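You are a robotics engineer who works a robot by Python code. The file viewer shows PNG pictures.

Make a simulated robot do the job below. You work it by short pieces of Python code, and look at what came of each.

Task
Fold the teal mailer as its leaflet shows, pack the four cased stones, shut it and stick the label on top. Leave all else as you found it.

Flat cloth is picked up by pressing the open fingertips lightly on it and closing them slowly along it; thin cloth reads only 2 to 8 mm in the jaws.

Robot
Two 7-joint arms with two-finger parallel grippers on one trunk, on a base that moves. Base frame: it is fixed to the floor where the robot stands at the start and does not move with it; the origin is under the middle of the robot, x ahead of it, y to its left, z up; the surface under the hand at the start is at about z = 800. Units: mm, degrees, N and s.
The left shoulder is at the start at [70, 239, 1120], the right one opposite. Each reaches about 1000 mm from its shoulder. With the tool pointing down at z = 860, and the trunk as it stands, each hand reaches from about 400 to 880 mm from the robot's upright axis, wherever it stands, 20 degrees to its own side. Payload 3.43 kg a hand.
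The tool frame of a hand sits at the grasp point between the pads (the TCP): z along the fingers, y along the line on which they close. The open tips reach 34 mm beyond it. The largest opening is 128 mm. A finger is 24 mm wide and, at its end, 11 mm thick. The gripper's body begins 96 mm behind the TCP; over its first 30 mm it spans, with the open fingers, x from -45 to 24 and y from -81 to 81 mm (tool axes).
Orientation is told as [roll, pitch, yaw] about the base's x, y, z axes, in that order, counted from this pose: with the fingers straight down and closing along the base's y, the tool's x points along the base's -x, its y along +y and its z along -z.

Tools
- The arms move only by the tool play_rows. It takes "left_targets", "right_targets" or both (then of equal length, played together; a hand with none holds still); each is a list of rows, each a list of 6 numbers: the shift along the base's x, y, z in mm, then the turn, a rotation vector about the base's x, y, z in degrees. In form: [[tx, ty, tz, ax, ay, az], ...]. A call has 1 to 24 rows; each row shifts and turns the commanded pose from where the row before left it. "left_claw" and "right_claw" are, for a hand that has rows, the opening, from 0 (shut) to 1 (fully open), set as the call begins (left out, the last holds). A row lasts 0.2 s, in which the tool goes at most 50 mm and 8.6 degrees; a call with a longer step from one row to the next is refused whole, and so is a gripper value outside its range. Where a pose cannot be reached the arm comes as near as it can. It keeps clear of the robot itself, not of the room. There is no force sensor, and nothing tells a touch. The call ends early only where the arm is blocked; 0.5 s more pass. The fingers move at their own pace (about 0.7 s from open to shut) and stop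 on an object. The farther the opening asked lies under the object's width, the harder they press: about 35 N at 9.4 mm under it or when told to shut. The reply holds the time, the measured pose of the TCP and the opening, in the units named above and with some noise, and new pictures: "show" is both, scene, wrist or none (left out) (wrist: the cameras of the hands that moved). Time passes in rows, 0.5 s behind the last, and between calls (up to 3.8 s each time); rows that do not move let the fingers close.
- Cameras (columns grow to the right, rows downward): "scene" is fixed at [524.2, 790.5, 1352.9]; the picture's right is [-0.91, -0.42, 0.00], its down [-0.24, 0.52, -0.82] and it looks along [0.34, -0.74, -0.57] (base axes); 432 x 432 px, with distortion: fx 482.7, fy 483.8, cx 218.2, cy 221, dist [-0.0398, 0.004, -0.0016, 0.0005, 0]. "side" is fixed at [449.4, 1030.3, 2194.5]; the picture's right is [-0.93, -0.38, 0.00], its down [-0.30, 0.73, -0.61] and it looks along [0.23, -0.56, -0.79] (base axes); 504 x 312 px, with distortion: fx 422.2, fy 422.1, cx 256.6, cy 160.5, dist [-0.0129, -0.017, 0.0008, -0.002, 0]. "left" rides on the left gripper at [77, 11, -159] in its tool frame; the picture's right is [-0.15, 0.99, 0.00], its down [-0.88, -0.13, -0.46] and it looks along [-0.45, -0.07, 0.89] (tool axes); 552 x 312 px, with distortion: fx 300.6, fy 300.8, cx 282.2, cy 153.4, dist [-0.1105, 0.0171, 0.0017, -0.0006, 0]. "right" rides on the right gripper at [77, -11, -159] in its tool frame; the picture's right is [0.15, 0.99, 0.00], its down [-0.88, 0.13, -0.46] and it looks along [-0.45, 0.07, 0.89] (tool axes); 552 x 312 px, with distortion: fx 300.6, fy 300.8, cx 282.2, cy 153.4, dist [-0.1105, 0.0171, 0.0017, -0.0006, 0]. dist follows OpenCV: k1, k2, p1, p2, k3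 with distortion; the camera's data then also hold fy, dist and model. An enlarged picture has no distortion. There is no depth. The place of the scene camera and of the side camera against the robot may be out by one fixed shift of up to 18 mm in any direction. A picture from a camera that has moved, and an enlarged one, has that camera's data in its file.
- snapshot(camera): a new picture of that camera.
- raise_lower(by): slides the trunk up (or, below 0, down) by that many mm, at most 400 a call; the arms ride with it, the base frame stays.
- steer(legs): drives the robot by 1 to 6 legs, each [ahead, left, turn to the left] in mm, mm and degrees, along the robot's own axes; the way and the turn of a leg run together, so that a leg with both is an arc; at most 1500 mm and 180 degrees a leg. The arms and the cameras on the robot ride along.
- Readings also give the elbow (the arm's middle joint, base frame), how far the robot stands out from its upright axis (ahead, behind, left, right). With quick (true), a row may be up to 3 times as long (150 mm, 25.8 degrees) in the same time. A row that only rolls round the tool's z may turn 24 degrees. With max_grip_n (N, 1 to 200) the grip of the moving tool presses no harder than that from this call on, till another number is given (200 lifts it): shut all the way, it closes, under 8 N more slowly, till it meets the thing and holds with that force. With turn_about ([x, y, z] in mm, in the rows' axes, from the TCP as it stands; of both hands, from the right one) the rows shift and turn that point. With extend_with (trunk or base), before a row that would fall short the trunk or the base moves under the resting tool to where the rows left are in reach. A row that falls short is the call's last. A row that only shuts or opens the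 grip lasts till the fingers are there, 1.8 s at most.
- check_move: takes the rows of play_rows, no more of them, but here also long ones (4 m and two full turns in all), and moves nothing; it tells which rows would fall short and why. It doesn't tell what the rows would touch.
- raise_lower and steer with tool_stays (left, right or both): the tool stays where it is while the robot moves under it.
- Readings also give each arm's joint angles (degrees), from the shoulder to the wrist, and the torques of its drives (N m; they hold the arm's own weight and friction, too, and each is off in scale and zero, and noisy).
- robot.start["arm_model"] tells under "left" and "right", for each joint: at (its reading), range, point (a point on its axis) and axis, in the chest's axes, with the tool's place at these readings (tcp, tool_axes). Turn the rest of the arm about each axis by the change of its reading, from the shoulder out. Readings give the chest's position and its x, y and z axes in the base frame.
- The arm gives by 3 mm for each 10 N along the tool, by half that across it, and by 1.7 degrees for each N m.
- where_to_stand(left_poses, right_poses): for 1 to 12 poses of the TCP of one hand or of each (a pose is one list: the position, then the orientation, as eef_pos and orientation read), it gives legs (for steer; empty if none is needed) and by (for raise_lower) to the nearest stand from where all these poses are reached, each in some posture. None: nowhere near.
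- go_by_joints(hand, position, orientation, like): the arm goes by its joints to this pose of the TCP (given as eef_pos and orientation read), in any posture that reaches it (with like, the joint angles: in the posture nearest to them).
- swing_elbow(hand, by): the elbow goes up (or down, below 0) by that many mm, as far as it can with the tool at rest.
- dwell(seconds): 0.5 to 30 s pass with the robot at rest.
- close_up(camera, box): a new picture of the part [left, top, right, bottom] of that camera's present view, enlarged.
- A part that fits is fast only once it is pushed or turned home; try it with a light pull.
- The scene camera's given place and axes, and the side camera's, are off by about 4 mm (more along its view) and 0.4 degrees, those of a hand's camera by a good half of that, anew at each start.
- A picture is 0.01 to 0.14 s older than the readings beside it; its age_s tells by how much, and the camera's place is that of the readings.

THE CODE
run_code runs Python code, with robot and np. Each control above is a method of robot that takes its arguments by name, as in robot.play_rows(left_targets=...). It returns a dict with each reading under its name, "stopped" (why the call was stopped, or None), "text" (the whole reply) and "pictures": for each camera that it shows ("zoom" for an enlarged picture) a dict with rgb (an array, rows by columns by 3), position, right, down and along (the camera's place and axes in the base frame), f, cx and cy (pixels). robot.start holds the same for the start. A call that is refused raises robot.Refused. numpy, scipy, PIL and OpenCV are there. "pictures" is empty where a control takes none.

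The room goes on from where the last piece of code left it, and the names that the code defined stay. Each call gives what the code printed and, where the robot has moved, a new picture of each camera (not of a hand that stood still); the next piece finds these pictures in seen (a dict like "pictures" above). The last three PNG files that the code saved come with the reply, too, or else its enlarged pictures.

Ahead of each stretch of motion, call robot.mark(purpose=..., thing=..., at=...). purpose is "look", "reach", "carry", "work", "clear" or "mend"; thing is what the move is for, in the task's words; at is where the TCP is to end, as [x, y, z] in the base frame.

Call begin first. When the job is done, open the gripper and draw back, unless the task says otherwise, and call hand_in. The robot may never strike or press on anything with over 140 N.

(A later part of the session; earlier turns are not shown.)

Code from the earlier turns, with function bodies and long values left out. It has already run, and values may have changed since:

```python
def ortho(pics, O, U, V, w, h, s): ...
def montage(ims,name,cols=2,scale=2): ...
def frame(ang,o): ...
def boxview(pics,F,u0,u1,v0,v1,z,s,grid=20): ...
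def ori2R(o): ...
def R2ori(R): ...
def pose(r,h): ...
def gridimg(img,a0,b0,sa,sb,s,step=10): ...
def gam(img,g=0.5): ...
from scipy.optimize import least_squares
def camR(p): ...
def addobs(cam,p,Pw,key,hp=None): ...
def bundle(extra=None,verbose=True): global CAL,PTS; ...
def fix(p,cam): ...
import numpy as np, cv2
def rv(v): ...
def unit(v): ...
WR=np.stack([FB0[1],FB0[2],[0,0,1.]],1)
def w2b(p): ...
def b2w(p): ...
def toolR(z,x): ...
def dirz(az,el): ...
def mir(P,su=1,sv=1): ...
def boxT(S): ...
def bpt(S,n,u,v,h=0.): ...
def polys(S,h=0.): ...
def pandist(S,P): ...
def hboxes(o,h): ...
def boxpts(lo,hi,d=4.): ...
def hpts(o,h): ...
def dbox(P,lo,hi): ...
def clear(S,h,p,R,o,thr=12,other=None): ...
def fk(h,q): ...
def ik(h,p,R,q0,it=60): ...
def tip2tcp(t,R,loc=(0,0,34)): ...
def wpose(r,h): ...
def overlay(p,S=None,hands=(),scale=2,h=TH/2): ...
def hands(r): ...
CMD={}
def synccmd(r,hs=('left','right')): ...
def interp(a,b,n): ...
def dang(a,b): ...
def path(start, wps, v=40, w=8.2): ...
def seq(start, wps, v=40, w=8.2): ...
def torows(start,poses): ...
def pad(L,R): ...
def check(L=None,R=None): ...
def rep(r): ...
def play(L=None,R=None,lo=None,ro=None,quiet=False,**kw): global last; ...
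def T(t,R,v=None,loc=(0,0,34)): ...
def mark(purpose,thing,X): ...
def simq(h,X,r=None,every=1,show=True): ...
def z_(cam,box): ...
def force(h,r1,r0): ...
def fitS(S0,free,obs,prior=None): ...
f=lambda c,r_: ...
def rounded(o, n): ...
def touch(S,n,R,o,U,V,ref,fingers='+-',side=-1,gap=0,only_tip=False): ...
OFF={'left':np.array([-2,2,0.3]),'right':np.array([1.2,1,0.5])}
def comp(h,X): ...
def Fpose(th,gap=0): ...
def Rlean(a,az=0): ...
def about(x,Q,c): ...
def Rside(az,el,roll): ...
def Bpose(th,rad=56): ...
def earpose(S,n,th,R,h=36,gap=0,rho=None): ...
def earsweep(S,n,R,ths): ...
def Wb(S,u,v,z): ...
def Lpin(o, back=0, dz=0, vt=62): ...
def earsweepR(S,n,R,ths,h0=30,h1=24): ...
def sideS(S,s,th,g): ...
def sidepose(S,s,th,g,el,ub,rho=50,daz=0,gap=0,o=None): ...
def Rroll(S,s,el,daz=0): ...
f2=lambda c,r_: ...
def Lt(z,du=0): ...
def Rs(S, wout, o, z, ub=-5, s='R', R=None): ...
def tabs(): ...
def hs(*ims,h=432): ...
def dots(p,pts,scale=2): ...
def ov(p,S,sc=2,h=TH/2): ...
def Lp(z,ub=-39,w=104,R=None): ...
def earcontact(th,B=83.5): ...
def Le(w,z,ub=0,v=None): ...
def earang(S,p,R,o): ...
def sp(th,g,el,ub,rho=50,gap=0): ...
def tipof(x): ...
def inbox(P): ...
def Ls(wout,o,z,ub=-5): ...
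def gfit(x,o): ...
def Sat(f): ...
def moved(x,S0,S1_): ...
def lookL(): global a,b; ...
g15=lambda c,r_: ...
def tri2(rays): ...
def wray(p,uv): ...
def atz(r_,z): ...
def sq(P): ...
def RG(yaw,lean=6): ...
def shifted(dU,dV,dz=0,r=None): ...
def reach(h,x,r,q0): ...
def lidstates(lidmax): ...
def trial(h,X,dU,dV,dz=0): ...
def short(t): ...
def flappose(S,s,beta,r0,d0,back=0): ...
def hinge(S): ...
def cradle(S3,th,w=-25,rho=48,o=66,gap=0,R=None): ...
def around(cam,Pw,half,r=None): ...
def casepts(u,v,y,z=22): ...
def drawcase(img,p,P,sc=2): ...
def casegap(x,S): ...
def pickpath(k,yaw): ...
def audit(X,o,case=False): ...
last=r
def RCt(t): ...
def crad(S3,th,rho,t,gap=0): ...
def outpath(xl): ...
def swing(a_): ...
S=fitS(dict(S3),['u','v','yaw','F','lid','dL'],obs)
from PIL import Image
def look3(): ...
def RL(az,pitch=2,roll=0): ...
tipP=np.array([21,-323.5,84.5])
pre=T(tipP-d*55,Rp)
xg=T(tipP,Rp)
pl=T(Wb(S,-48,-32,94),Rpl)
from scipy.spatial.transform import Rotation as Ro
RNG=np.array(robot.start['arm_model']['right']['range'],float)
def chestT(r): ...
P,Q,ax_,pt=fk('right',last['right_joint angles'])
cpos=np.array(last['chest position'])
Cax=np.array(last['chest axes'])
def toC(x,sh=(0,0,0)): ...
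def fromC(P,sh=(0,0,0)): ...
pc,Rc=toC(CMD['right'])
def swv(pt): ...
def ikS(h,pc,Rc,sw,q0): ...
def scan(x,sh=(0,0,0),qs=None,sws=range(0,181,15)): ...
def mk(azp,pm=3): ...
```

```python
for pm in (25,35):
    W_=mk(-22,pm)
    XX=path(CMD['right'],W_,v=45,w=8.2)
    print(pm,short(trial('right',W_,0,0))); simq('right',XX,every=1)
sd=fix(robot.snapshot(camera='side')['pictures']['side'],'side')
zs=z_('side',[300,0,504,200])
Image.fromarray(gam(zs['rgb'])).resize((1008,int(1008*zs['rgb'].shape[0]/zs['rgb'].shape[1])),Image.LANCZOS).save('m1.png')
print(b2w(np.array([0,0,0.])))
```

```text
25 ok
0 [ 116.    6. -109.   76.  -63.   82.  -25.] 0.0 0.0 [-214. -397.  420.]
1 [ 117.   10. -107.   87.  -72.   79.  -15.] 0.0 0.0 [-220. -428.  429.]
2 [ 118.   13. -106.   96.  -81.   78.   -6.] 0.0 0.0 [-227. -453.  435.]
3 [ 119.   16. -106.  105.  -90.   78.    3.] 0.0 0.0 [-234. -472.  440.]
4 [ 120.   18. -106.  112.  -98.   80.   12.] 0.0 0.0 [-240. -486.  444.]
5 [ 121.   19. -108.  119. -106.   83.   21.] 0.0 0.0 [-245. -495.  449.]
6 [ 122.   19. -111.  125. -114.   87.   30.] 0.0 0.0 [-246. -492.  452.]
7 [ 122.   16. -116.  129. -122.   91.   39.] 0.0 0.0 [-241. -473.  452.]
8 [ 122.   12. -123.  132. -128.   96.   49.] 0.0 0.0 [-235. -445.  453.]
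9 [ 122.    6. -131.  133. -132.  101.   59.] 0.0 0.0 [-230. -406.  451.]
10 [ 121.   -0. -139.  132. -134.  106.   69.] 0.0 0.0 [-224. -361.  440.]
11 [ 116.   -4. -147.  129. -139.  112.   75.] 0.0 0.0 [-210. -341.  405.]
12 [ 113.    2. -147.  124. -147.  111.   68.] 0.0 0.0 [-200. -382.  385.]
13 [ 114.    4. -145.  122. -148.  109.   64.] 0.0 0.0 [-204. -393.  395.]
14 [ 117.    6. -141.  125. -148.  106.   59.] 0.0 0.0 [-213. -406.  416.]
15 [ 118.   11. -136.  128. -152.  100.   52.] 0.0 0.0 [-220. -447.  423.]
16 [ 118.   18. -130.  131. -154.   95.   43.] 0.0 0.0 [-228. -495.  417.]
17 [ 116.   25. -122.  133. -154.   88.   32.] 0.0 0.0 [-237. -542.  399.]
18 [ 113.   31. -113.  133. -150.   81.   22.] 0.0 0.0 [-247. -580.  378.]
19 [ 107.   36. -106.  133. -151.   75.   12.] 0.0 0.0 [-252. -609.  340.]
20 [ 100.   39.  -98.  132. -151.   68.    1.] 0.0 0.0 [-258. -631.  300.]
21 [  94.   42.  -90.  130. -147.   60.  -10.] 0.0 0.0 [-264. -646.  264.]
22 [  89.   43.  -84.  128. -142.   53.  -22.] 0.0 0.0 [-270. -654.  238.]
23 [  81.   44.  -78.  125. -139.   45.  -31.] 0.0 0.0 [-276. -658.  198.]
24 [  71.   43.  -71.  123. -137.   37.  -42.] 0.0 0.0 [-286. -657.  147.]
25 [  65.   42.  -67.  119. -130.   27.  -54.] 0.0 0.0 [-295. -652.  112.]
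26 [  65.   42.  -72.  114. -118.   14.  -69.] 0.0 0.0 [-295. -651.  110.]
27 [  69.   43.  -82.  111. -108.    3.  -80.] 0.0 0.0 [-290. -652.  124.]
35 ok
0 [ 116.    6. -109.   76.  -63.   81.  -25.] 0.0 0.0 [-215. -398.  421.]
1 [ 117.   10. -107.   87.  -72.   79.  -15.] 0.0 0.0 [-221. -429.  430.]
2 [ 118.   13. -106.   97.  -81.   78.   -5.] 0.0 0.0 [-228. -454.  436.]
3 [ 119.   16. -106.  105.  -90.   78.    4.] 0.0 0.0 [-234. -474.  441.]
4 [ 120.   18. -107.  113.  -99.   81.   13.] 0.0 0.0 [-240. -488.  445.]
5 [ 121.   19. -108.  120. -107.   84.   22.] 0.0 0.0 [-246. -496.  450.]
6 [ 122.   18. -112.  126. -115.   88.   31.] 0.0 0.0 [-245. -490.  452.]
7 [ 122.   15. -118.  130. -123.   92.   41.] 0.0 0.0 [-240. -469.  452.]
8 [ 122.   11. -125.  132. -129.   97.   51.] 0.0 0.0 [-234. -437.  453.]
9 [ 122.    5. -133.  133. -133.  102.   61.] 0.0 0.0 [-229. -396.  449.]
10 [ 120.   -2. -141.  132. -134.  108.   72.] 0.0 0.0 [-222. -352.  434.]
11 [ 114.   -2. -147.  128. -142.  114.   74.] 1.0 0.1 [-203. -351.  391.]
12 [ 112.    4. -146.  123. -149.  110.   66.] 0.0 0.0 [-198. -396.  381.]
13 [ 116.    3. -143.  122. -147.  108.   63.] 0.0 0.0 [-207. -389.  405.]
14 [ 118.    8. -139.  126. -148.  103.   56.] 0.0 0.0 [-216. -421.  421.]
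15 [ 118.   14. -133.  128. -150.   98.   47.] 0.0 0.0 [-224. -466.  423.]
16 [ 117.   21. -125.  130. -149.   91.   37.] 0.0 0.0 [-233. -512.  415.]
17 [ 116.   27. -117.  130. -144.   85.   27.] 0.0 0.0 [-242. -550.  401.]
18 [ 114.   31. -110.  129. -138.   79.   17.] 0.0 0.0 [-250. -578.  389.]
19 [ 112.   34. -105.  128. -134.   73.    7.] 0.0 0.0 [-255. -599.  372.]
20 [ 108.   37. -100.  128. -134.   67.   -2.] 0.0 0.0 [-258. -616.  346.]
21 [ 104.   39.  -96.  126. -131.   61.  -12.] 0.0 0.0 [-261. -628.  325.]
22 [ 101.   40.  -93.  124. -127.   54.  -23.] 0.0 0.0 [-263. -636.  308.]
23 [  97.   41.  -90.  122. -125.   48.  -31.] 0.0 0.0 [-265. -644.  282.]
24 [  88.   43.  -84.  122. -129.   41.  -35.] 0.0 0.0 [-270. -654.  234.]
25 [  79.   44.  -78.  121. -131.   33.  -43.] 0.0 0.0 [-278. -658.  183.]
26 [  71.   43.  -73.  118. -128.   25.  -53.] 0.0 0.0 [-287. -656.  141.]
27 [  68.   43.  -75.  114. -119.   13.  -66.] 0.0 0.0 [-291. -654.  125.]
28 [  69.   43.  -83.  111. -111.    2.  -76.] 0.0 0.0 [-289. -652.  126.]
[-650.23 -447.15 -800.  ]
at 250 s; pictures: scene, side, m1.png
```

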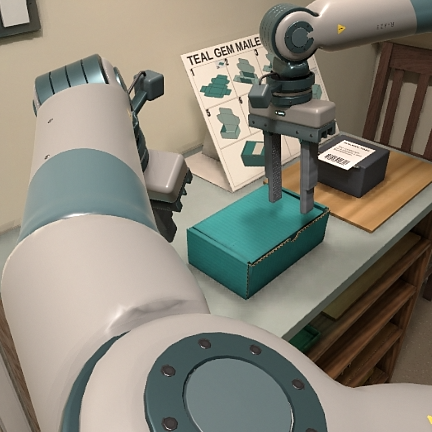

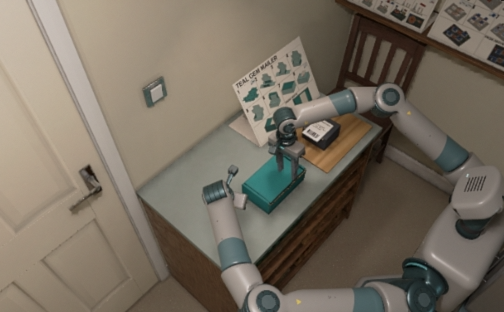

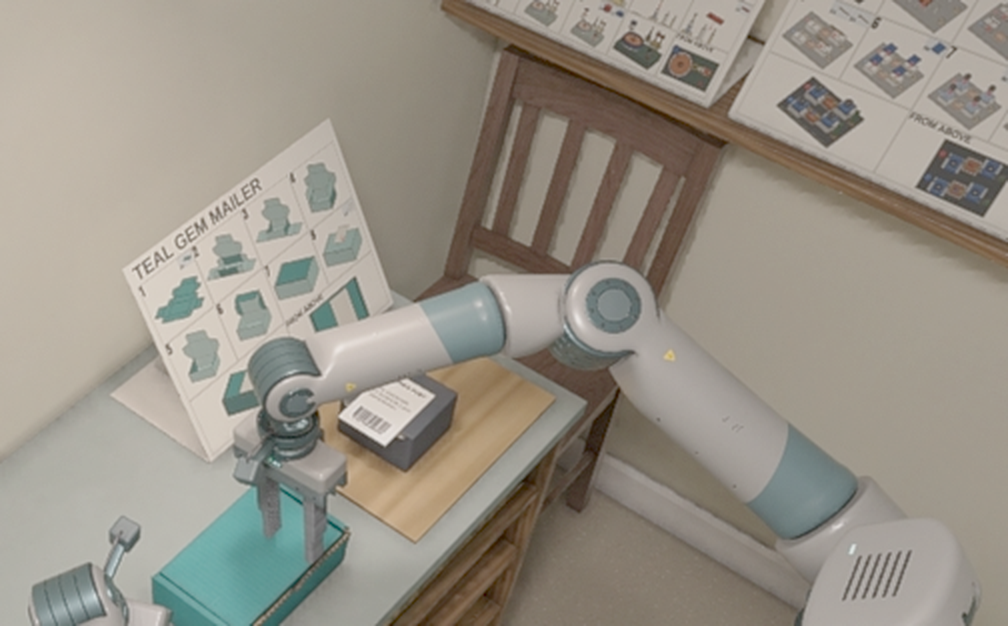

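```python
sc=zs['rgb'].shape[1]/1008
for uv in [(590,492),(780,600),(577,510)]: print(atz(wray(zs,(uv[0]*sc,uv[1]*sc)),-800).round(0))
azp=-22; Rp=RL(azp); d=Rp[:,2]
pre=T(tipP-d*48,Rp)
XA=path(CMD['right'],[T(np.array([-52,-215,148.]),rv([0,0,-11])@RCt(45)),T(np.array([-45,-285,103.]),rv([0,0,azp])@RCt(80)),pre],v=45,w=8.2)+[pre]
print(len(XA),short(trial('right',XA,0,0)))
for x in XA:
    c_=clear(S,'right',x[0],x[1],53,thr=15)
    if c_: print(tipof(x).round(0),c_)
```

```text
[  -35. -1168.  -800.]
[ -466. -1183.  -800.]
[  -40. -1108.  -800.]
13 ok
[ -23. -306.   86.] [('tip-', 'disp', -1.5)]
[ -23. -306.   86.] [('tip-', 'disp', -1.5)]
at 250 s; pictures: scene, side
```

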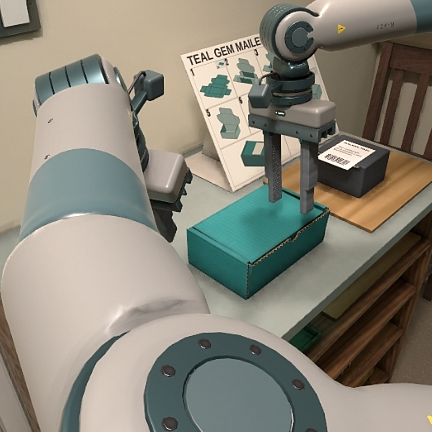

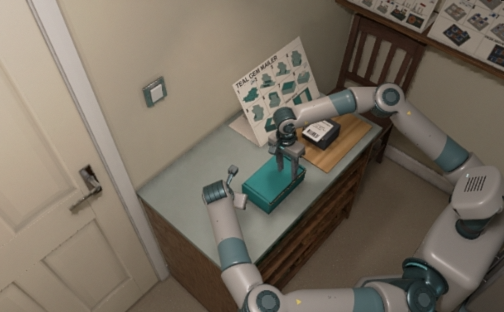

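```python
mark('reach','label',pre)
r=play(R=comp('right',XA),ro=24)
c=fix(robot.snapshot(camera='right')['pictures']['right'],'right')
cz=around('right',np.array([15,-325,84.]),60)
ls=around('scene',np.array([15,-335,80.]),30)
Image.fromarray(gam(ls['rgb'])).resize((864,864),Image.LANCZOS).save('m1.png'); Image.fromarray(gam(cz['rgb'])).resize((1104,624),Image.LANCZOS).save('m2.png')
lf=z_('scene',[180,15,340,175]); Image.fromarray(gam(lf['rgb'])).resize((1080,1080),Image.LANCZOS).save('m3.png')
```

```text
left tip [ 17.5 139.5 156.4] err [1.3 1.7 2. ] rot [-0.2 -0.3  0.4] open 10.1 q [119, 52, -112, 87, -56, 67, -36] elb [-348.  414.  367.]
right tip [ -22.6 -305.4   84.5] err [ 0.6  1.5 -1.5] rot [-0.2 -0.   0. ] open 23.6 q [113, -1, -146, 128, -143, 115, 73] elb [-199. -357.  387.]
t 253.5 stopped None chest [-670. -146.  242.]
at 254 s; pictures: scene, right, side, m1.png, m2.png, m3.png
```

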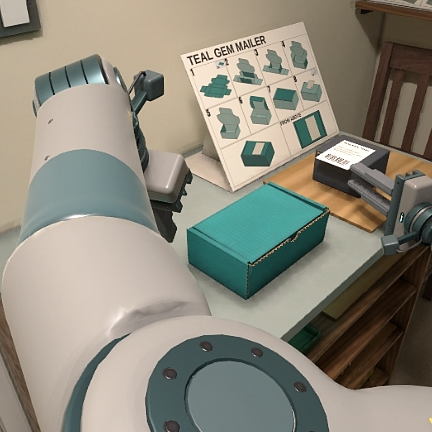

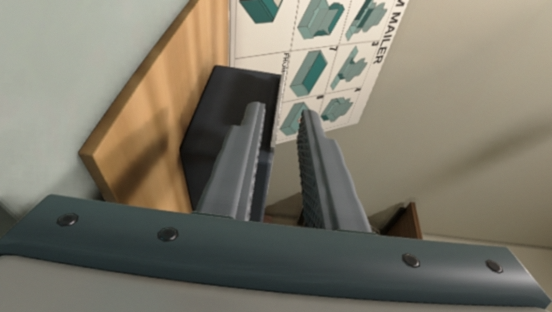

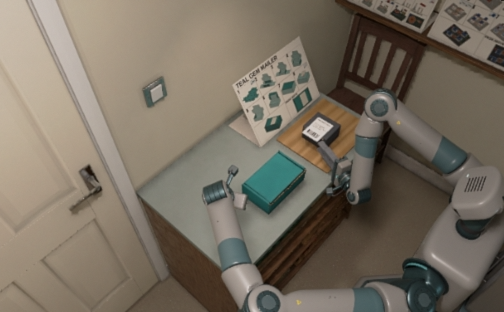

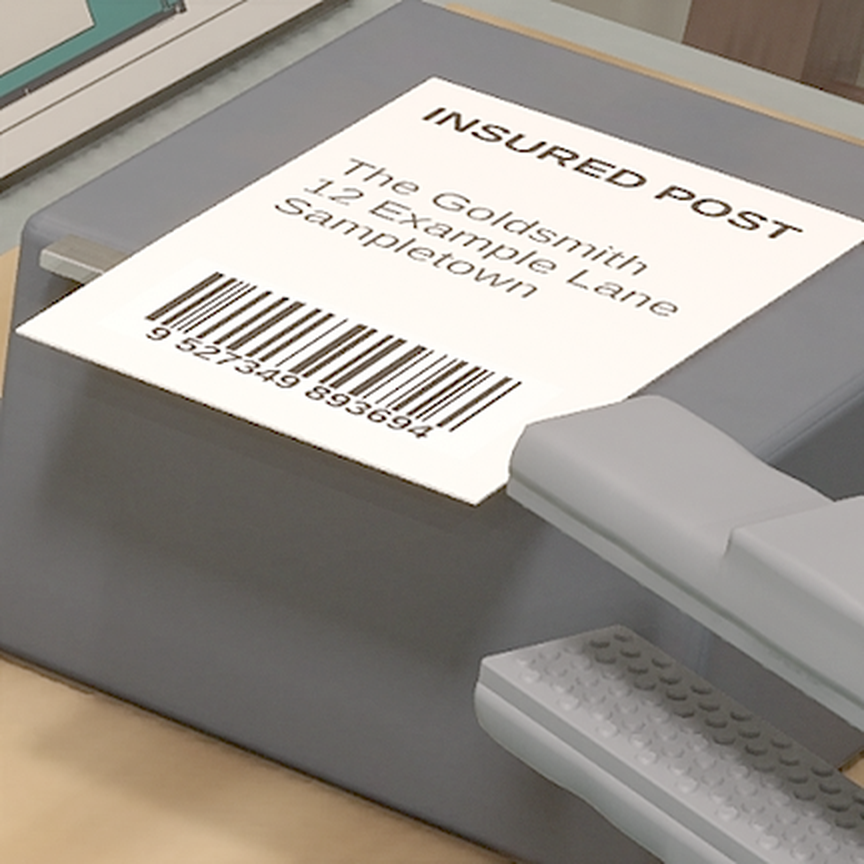

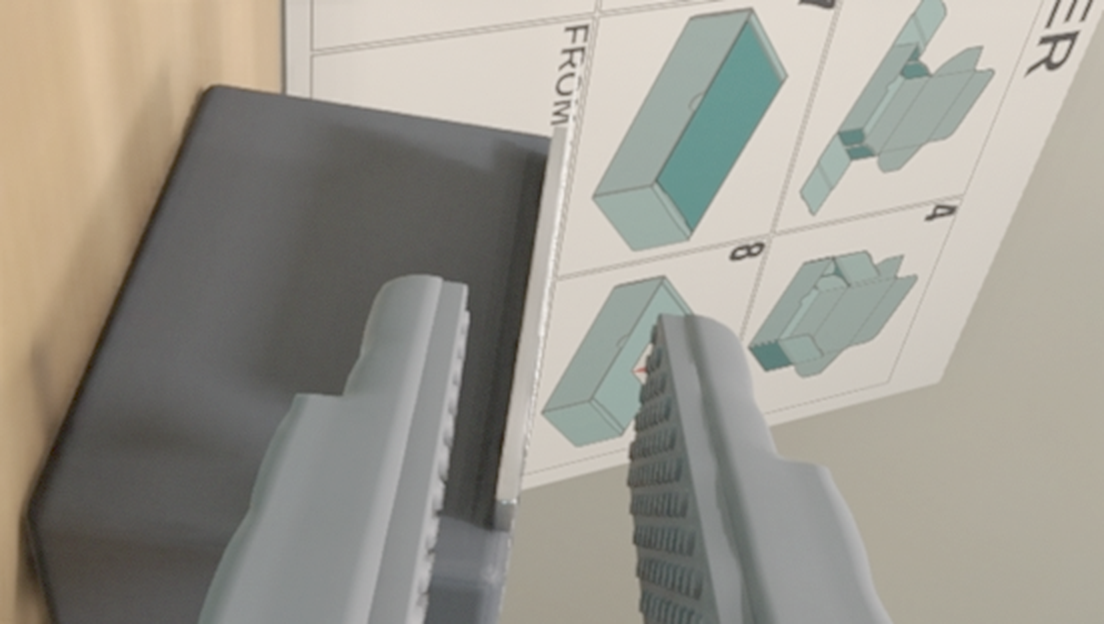

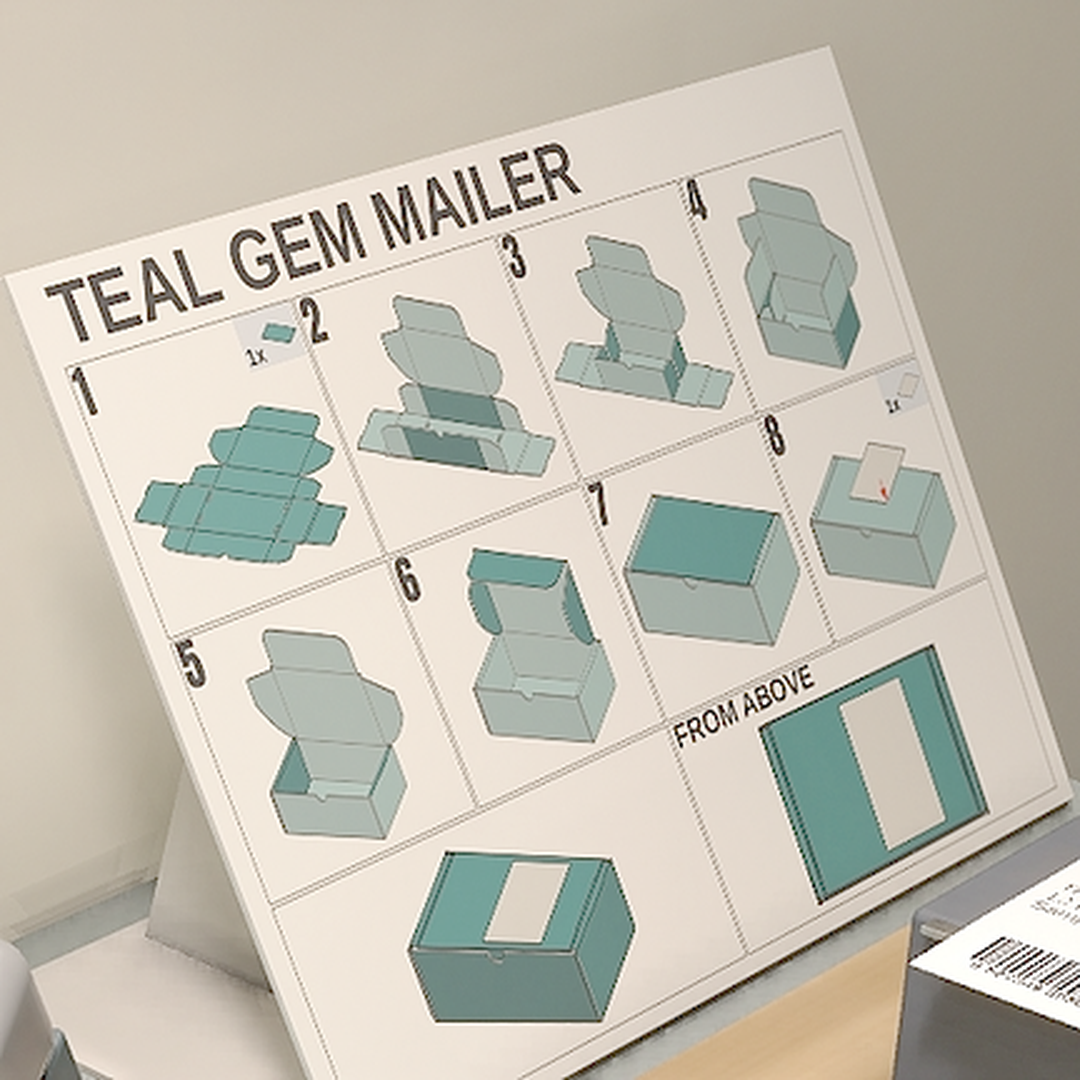

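```python
def atV(r_,V): c_,d_=r_; return c_+d_*((V-c_[1])/d_[1])
for uv in [(581,66),(575,110),(556,255),(537,385),(517,500)]:
    r_=wray(cz,f2(*uv)); print(uv,atV(r_,-314).round(1),atV(r_,-338).round(1))
for uv in [(566,130),(553,128),(502,500),(518,500)]:
    r_=wray(cz,f2(*uv)); print('bar',uv,atV(r_,-338).round(1))
print('cam',r_[0].round(1))
for z in (83,84.5,86):
    print(z,[atz(wray(ls,f2(*uv)),z).round(1) for uv in [(16,331),(476,503),(436,77),(42,248)]])
print('fingers', [atV(wray(cz,f2(*uv)),-294.3).round(1) for uv in [(466,284),(662,315)]])
```

```text
(581, 66) [  73.  -314.    82.7] [ 112.  -338.    83.1]
(575, 110) [  58.8 -314.    82.7] [  95.5 -338.    83.1]
(556, 255) [  18.2 -314.    82.9] [  48.5 -338.    83.3]
(537, 385) [ -11.9 -314.    82.8] [  13.6 -338.    83.2]
(517, 500) [ -34.8 -314.    82.3] [ -12.9 -338.    82.6]
bar (566, 130) [  88.1 -338.    81.9]
bar (553, 128) [  88.1 -338.    79.2]
bar (502, 500) [ -13.3 -338.    80.3]
bar (518, 500) [ -12.8 -338.    82.8]
cam [-172.9 -162.8   80.2]
83 [array([  73. , -315.1,   83. ]), array([  -3.2, -316.5,   83. ]), array([  75.5, -431.9,   83. ]), array([  85.7, -340. ,   83. ])]
84.5 [array([  71.5, -312.5,   84.5]), array([  -4.5, -314. ,   84.5]), array([  73.9, -428.9,   84.5]), array([  84.1, -337.4,   84.5])]
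86 [array([  69.9, -310. ,   86. ]), array([  -5.8, -311.4,   86. ]), array([  72.4, -426. ,   86. ]), array([  82.5, -334.8,   86. ])]
fingers [array([ -15.7, -294.3,   71.3]), array([ -15.7, -294.3,   97.7])]
at 254 s; pictures: none, as the robot has not moved
```

```python
OFF['right']=np.array([0.4,1.3,-1.3])
tipP=np.array([22,-324.3,82.5]); xg=T(tipP,Rp)
XB=path(pre,[xg],v=18)+[xg]
mark('reach','label',xg)
r=play(R=comp('right',XB),ro=16)
cz=around('right',np.array([15,-325,84.]),60)
ls=around('scene',np.array([15,-335,80.]),30)
Image.fromarray(gam(ls['rgb'])).resize((864,864),Image.LANCZOS).save('m1.png'); Image.fromarray(gam(cz['rgb'])).resize((1104,624),Image.LANCZOS).save('m2.png')
```

```text
left tip [ 17.7 139.1 156.1] err [1.5 1.3 1.7] rot [-0.1 -0.2  0.4] open 10.1 q [119, 52, -112, 88, -56, 67, -36] elb [-349.  412.  372.]
right tip [  20.8 -324.9   82.4] err [-0.8  0.8 -1.4] rot [-0.2  0.1 -0.1] open 15.5 q [112, 4, -147, 123, -150, 110, 65] elb [-197. -402.  382.]
t 254.7 stopped None chest [-669. -147.  242.]
at 255 s; pictures: scene, right, side, m1.png, m2.png
```

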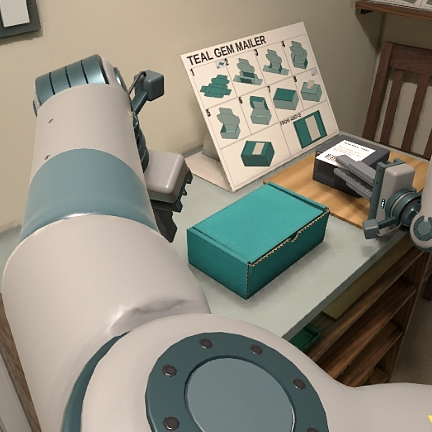

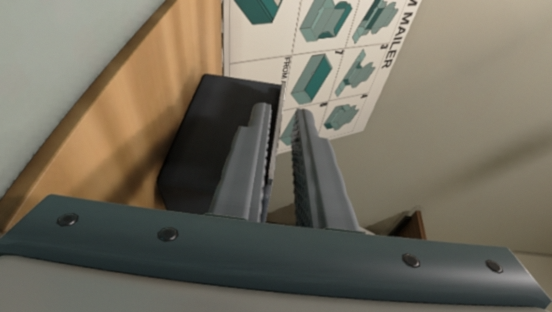

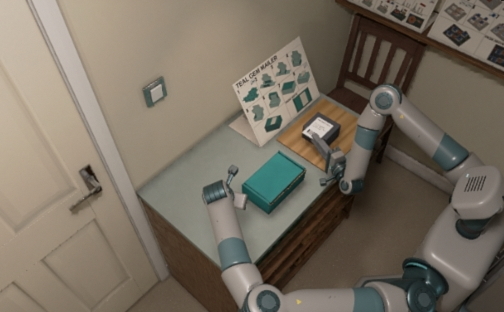

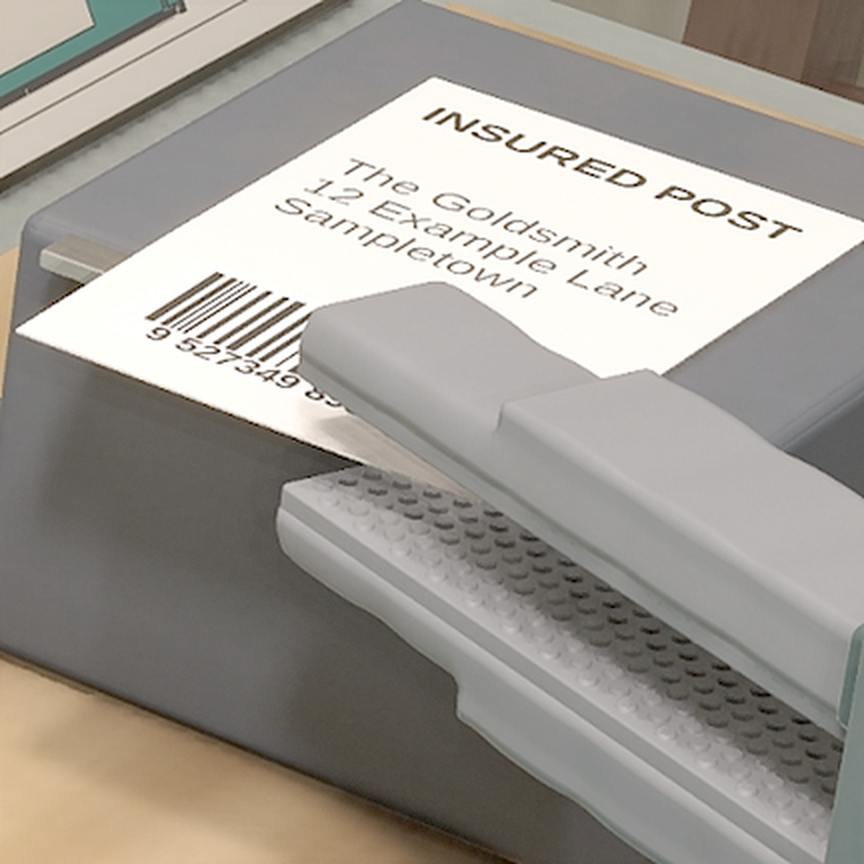

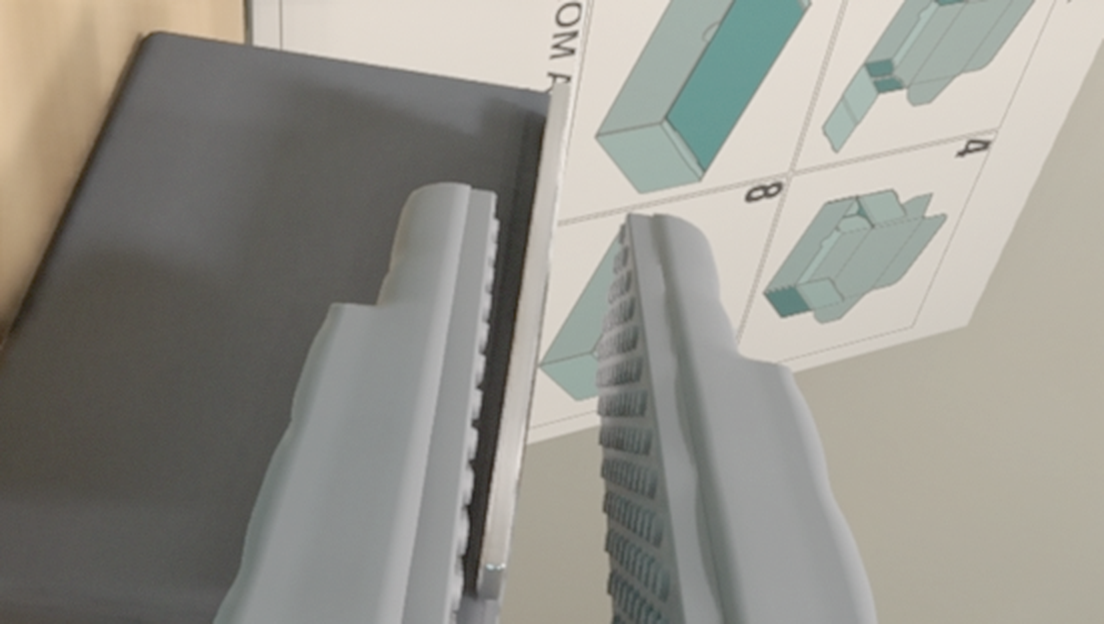

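```python
mark('reach','label',xg)
r=play(R=comp('right',[xg]),ro=0)
rg=last; xg_meas=wpose(last,'right')
ls0=around('scene',np.array([25,-345,80.]),36)
X=[T(tipP+[0,5,4],Rp),T(tipP+[0,16,13],Rp)]
mark('carry','label',X[-1])
r=play(R=comp('right',X))
print(force('right',last,rg))
cz=around('right',np.array([15,-325,84.]),90)
ls=around('scene',np.array([25,-345,80.]),36)
Image.fromarray(gam(ls0['rgb'])).resize((864,864),Image.LANCZOS).save('m1.png'); Image.fromarray(gam(ls['rgb'])).resize((864,864),Image.LANCZOS).save('m2.png'); Image.fromarray(gam(cz['rgb'])).resize((1104,624),Image.LANCZOS).save('m3.png')
```

```text
left tip [ 17.7 139.1 156.4] err [1.5 1.3 2. ] rot [-0.1 -0.2  0.4] open 10.1 q [119, 52, -112, 87, -56, 67, -36] elb [-348.  411.  368.]
right tip [  22.5 -324.3   84.1] err [0.9 1.4 0.1] rot [ 0.1 -0.4 -0.1] open 0.2 q [112, 4, -146, 122, -150, 110, 66] elb [-197. -402.  382.]
t 255.3 stopped None chest [-670. -147.  242.]
left tip [ 18.8 137.9 153.4] err [ 2.6  0.1 -1. ] rot [-0.1 -0.2  0.4] open 10.1 q [119, 52, -112, 87, -56, 67, -36] elb [-348.  411.  368.]
right tip [  22.2 -308.6   97.1] err [0.6 1.  0.2] rot [ 0.1 -0.3 -0.1] open 0.2 q [113, 3, -144, 122, -148, 110, 64] elb [-198. -395.  391.]
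t 256.3 stopped None chest [-669. -147.  242.]
[1.4 0.2 1. ]
at 256 s; pictures: scene, right, side, m1.png, m2.png, m3.png
```

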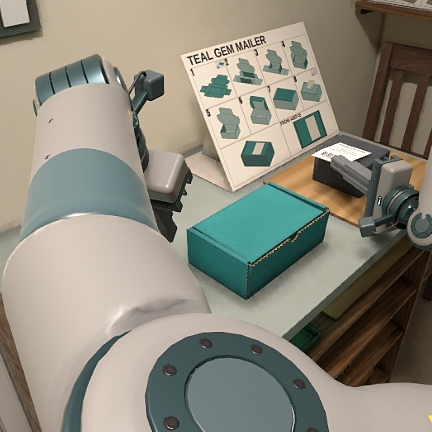

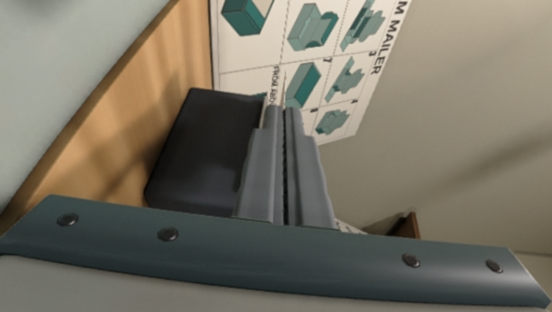

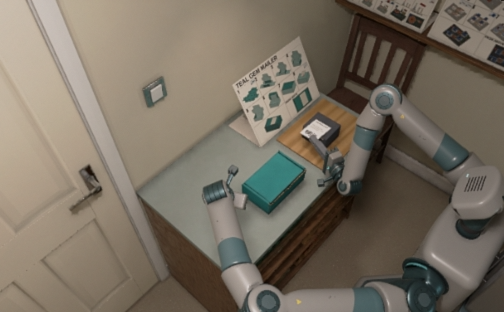

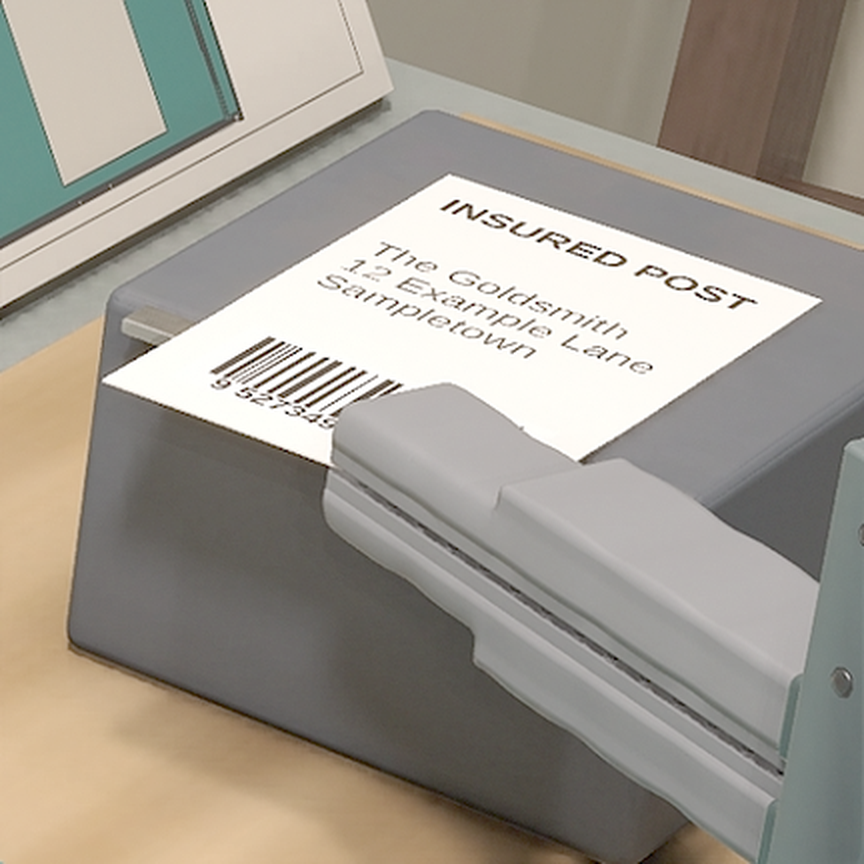

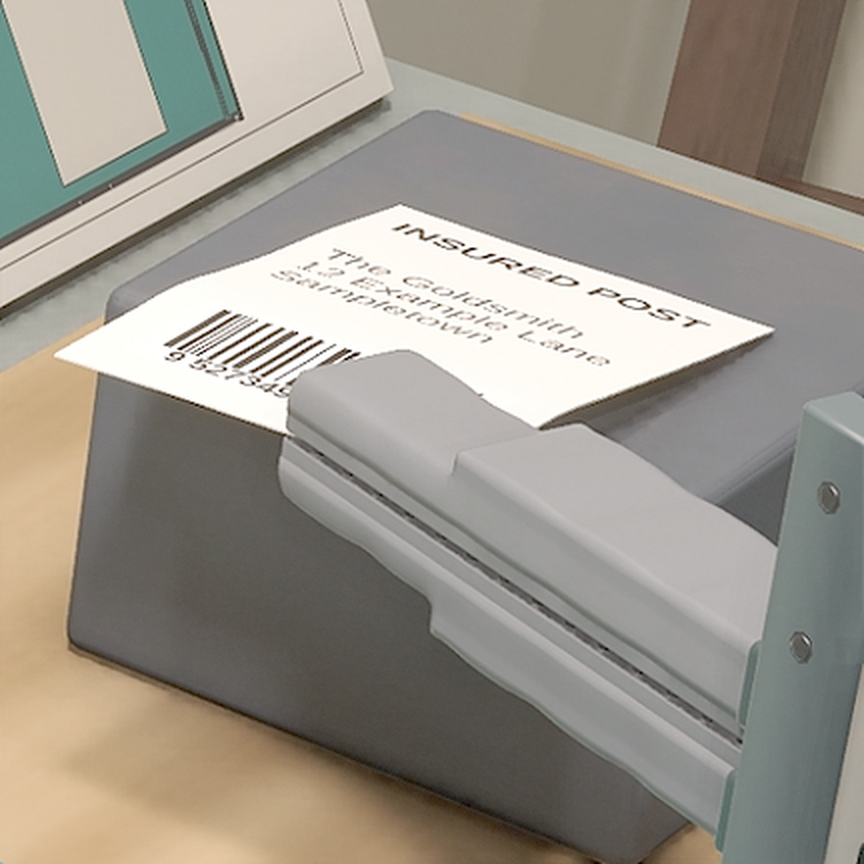

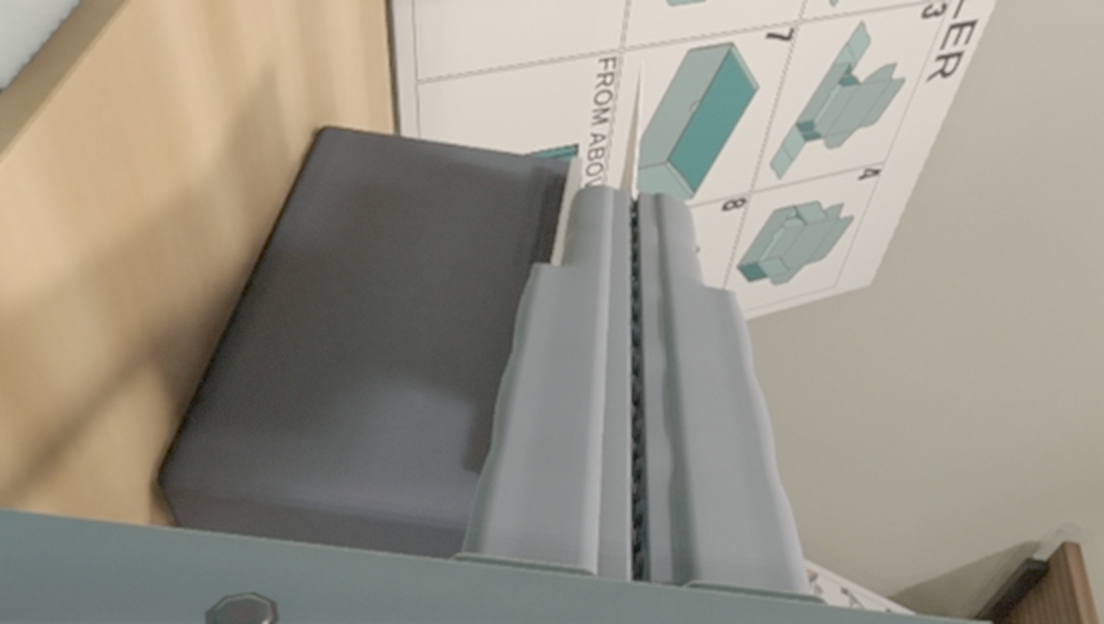

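```python
x1=T(np.array([18,-290,135.]),RL(-21,5,0)); x2=T(np.array([8,-262,165.]),RL(-14,12,0))
X=path(CMD['right'],comp('right',[x1,x2]),v=30,w=8)
print(len(X),short(trial('right',X,0,0)))
mark('carry','label',x2)
r=play(R=X)
ls=around('scene',np.array([25,-300,130.]),50)
sd=around('side',np.array([25,-300,130.]),35)
lz=around('left',np.array([25,-300,130.]),60)
Image.fromarray(gam(ls['rgb'])).resize((864,864),Image.LANCZOS).save('m1.png'); Image.fromarray(gam(sd['rgb'])).resize((1008,626),Image.LANCZOS).save('m2.png'); Image.fromarray(gam(lz['rgb'])).resize((1104,624),Image.LANCZOS).save('m3.png')
```

```text
3 ok
left tip [ 18.9 138.2 153.3] err [ 2.7  0.3 -1.1] rot [-0.1 -0.2  0.4] open 10.1 q [119, 52, -112, 87, -56, 67, -36] elb [-348.  411.  368.]
right tip [   8.9 -261.1  166.1] err [ 1.3  2.3 -0.3] rot [ 0.  -0.2 -0.1] open 0.2 q [126, 8, -135, 129, -142, 96, 54] elb [-245. -423.  477.]
t 257.5 stopped None chest [-670. -147.  242.]
at 258 s; pictures: scene, right, side, m1.png, m2.png, m3.png
```

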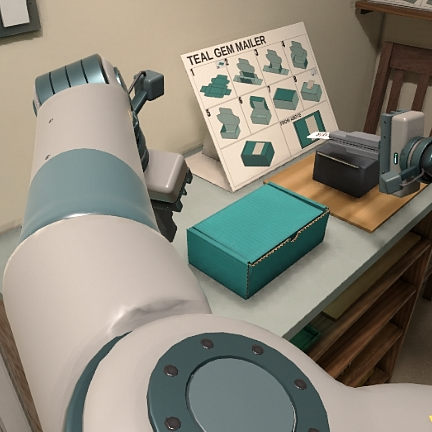

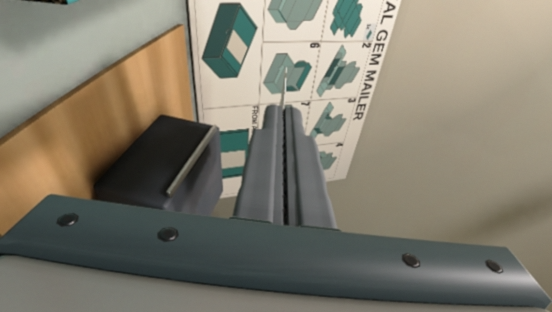

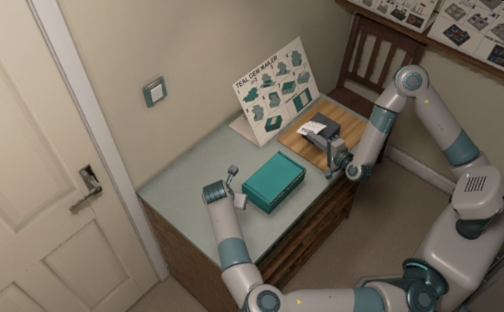

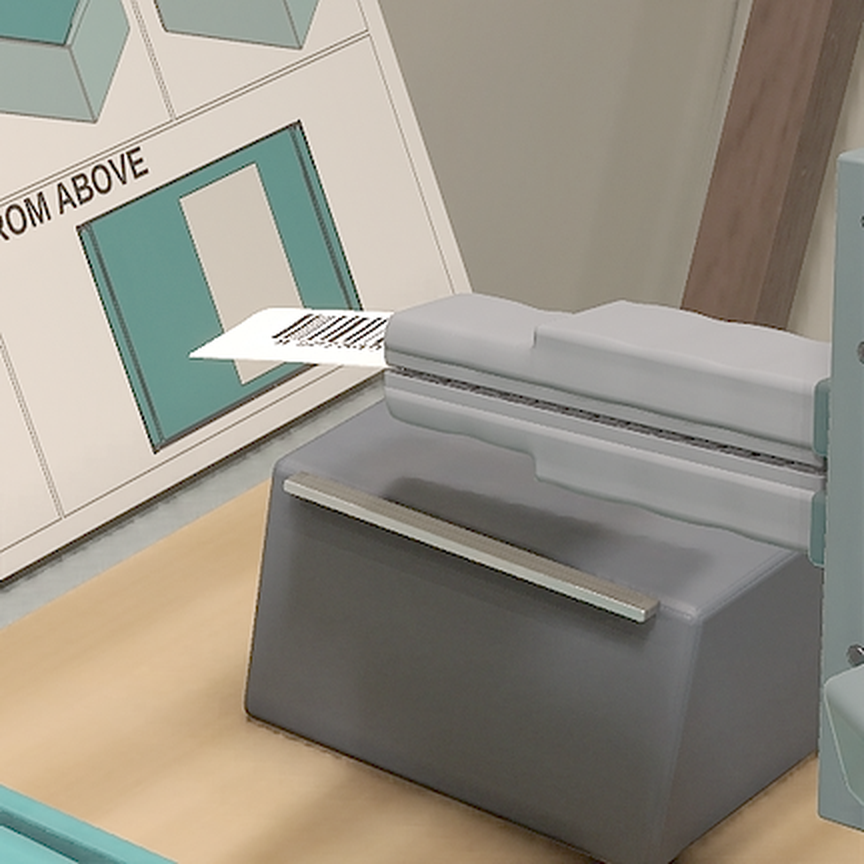

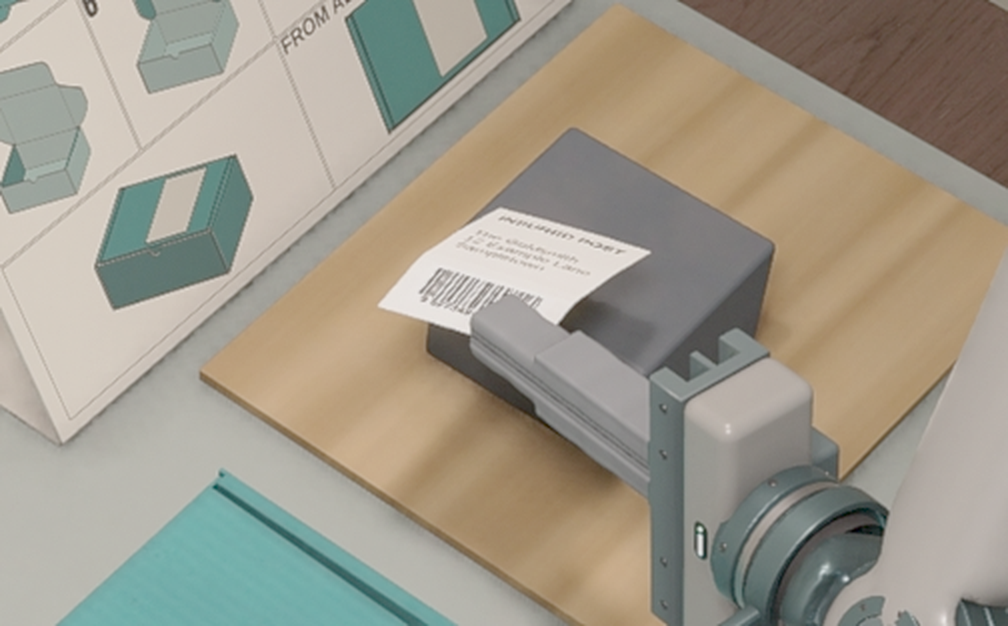

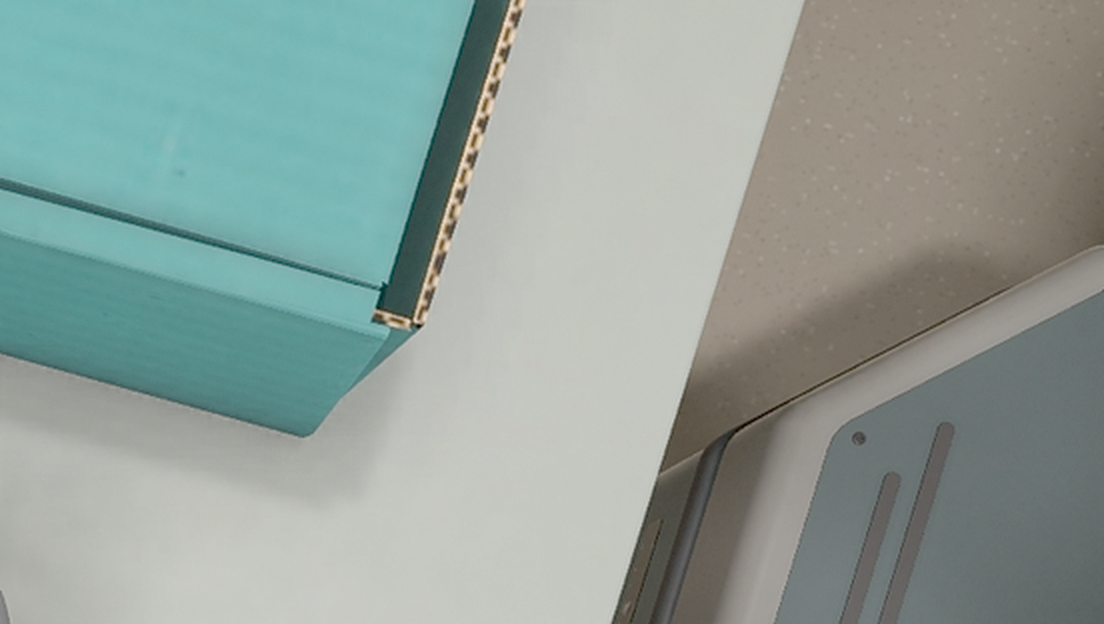

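```python
sd=around('side',np.array([30,-300,150.]),20)
Image.fromarray(sd['rgb']).resize((1512,int(1512*sd['rgb'].shape[0]/sd['rgb'].shape[1])),Image.LANCZOS).save('m1.png')
print(sd['rgb'].shape)
cz=around('right',np.array([45,-262,160.]),40)
Image.fromarray(gam(cz['rgb'])).resize((1104,624),Image.LANCZOS).save('m2.png')
print(xg_meas)
LC=np.array([(73,-315.1,83),(-3.2,-316.5,83),(-0.6,-432.5,83),(75.5,-431.9,83)])
print(((LC-xg_meas[0])@xg_meas[1]).round(1))
```

```text
(313, 504, 3)
(array([  -8.97, -311.51,   85.1 ]), array([[ 0.38,  0.03,  0.93],
       [ 0.93, -0.01, -0.38],
       [ 0.  ,  1.  , -0.03]]))
[[  27.5    0.1   77.3]
 [  -2.5   -1.9    7.3]
 [-109.    -0.1   53.3]
 [ -79.8    1.8  123.5]]
at 258 s; pictures: m1.png, m2.png
```

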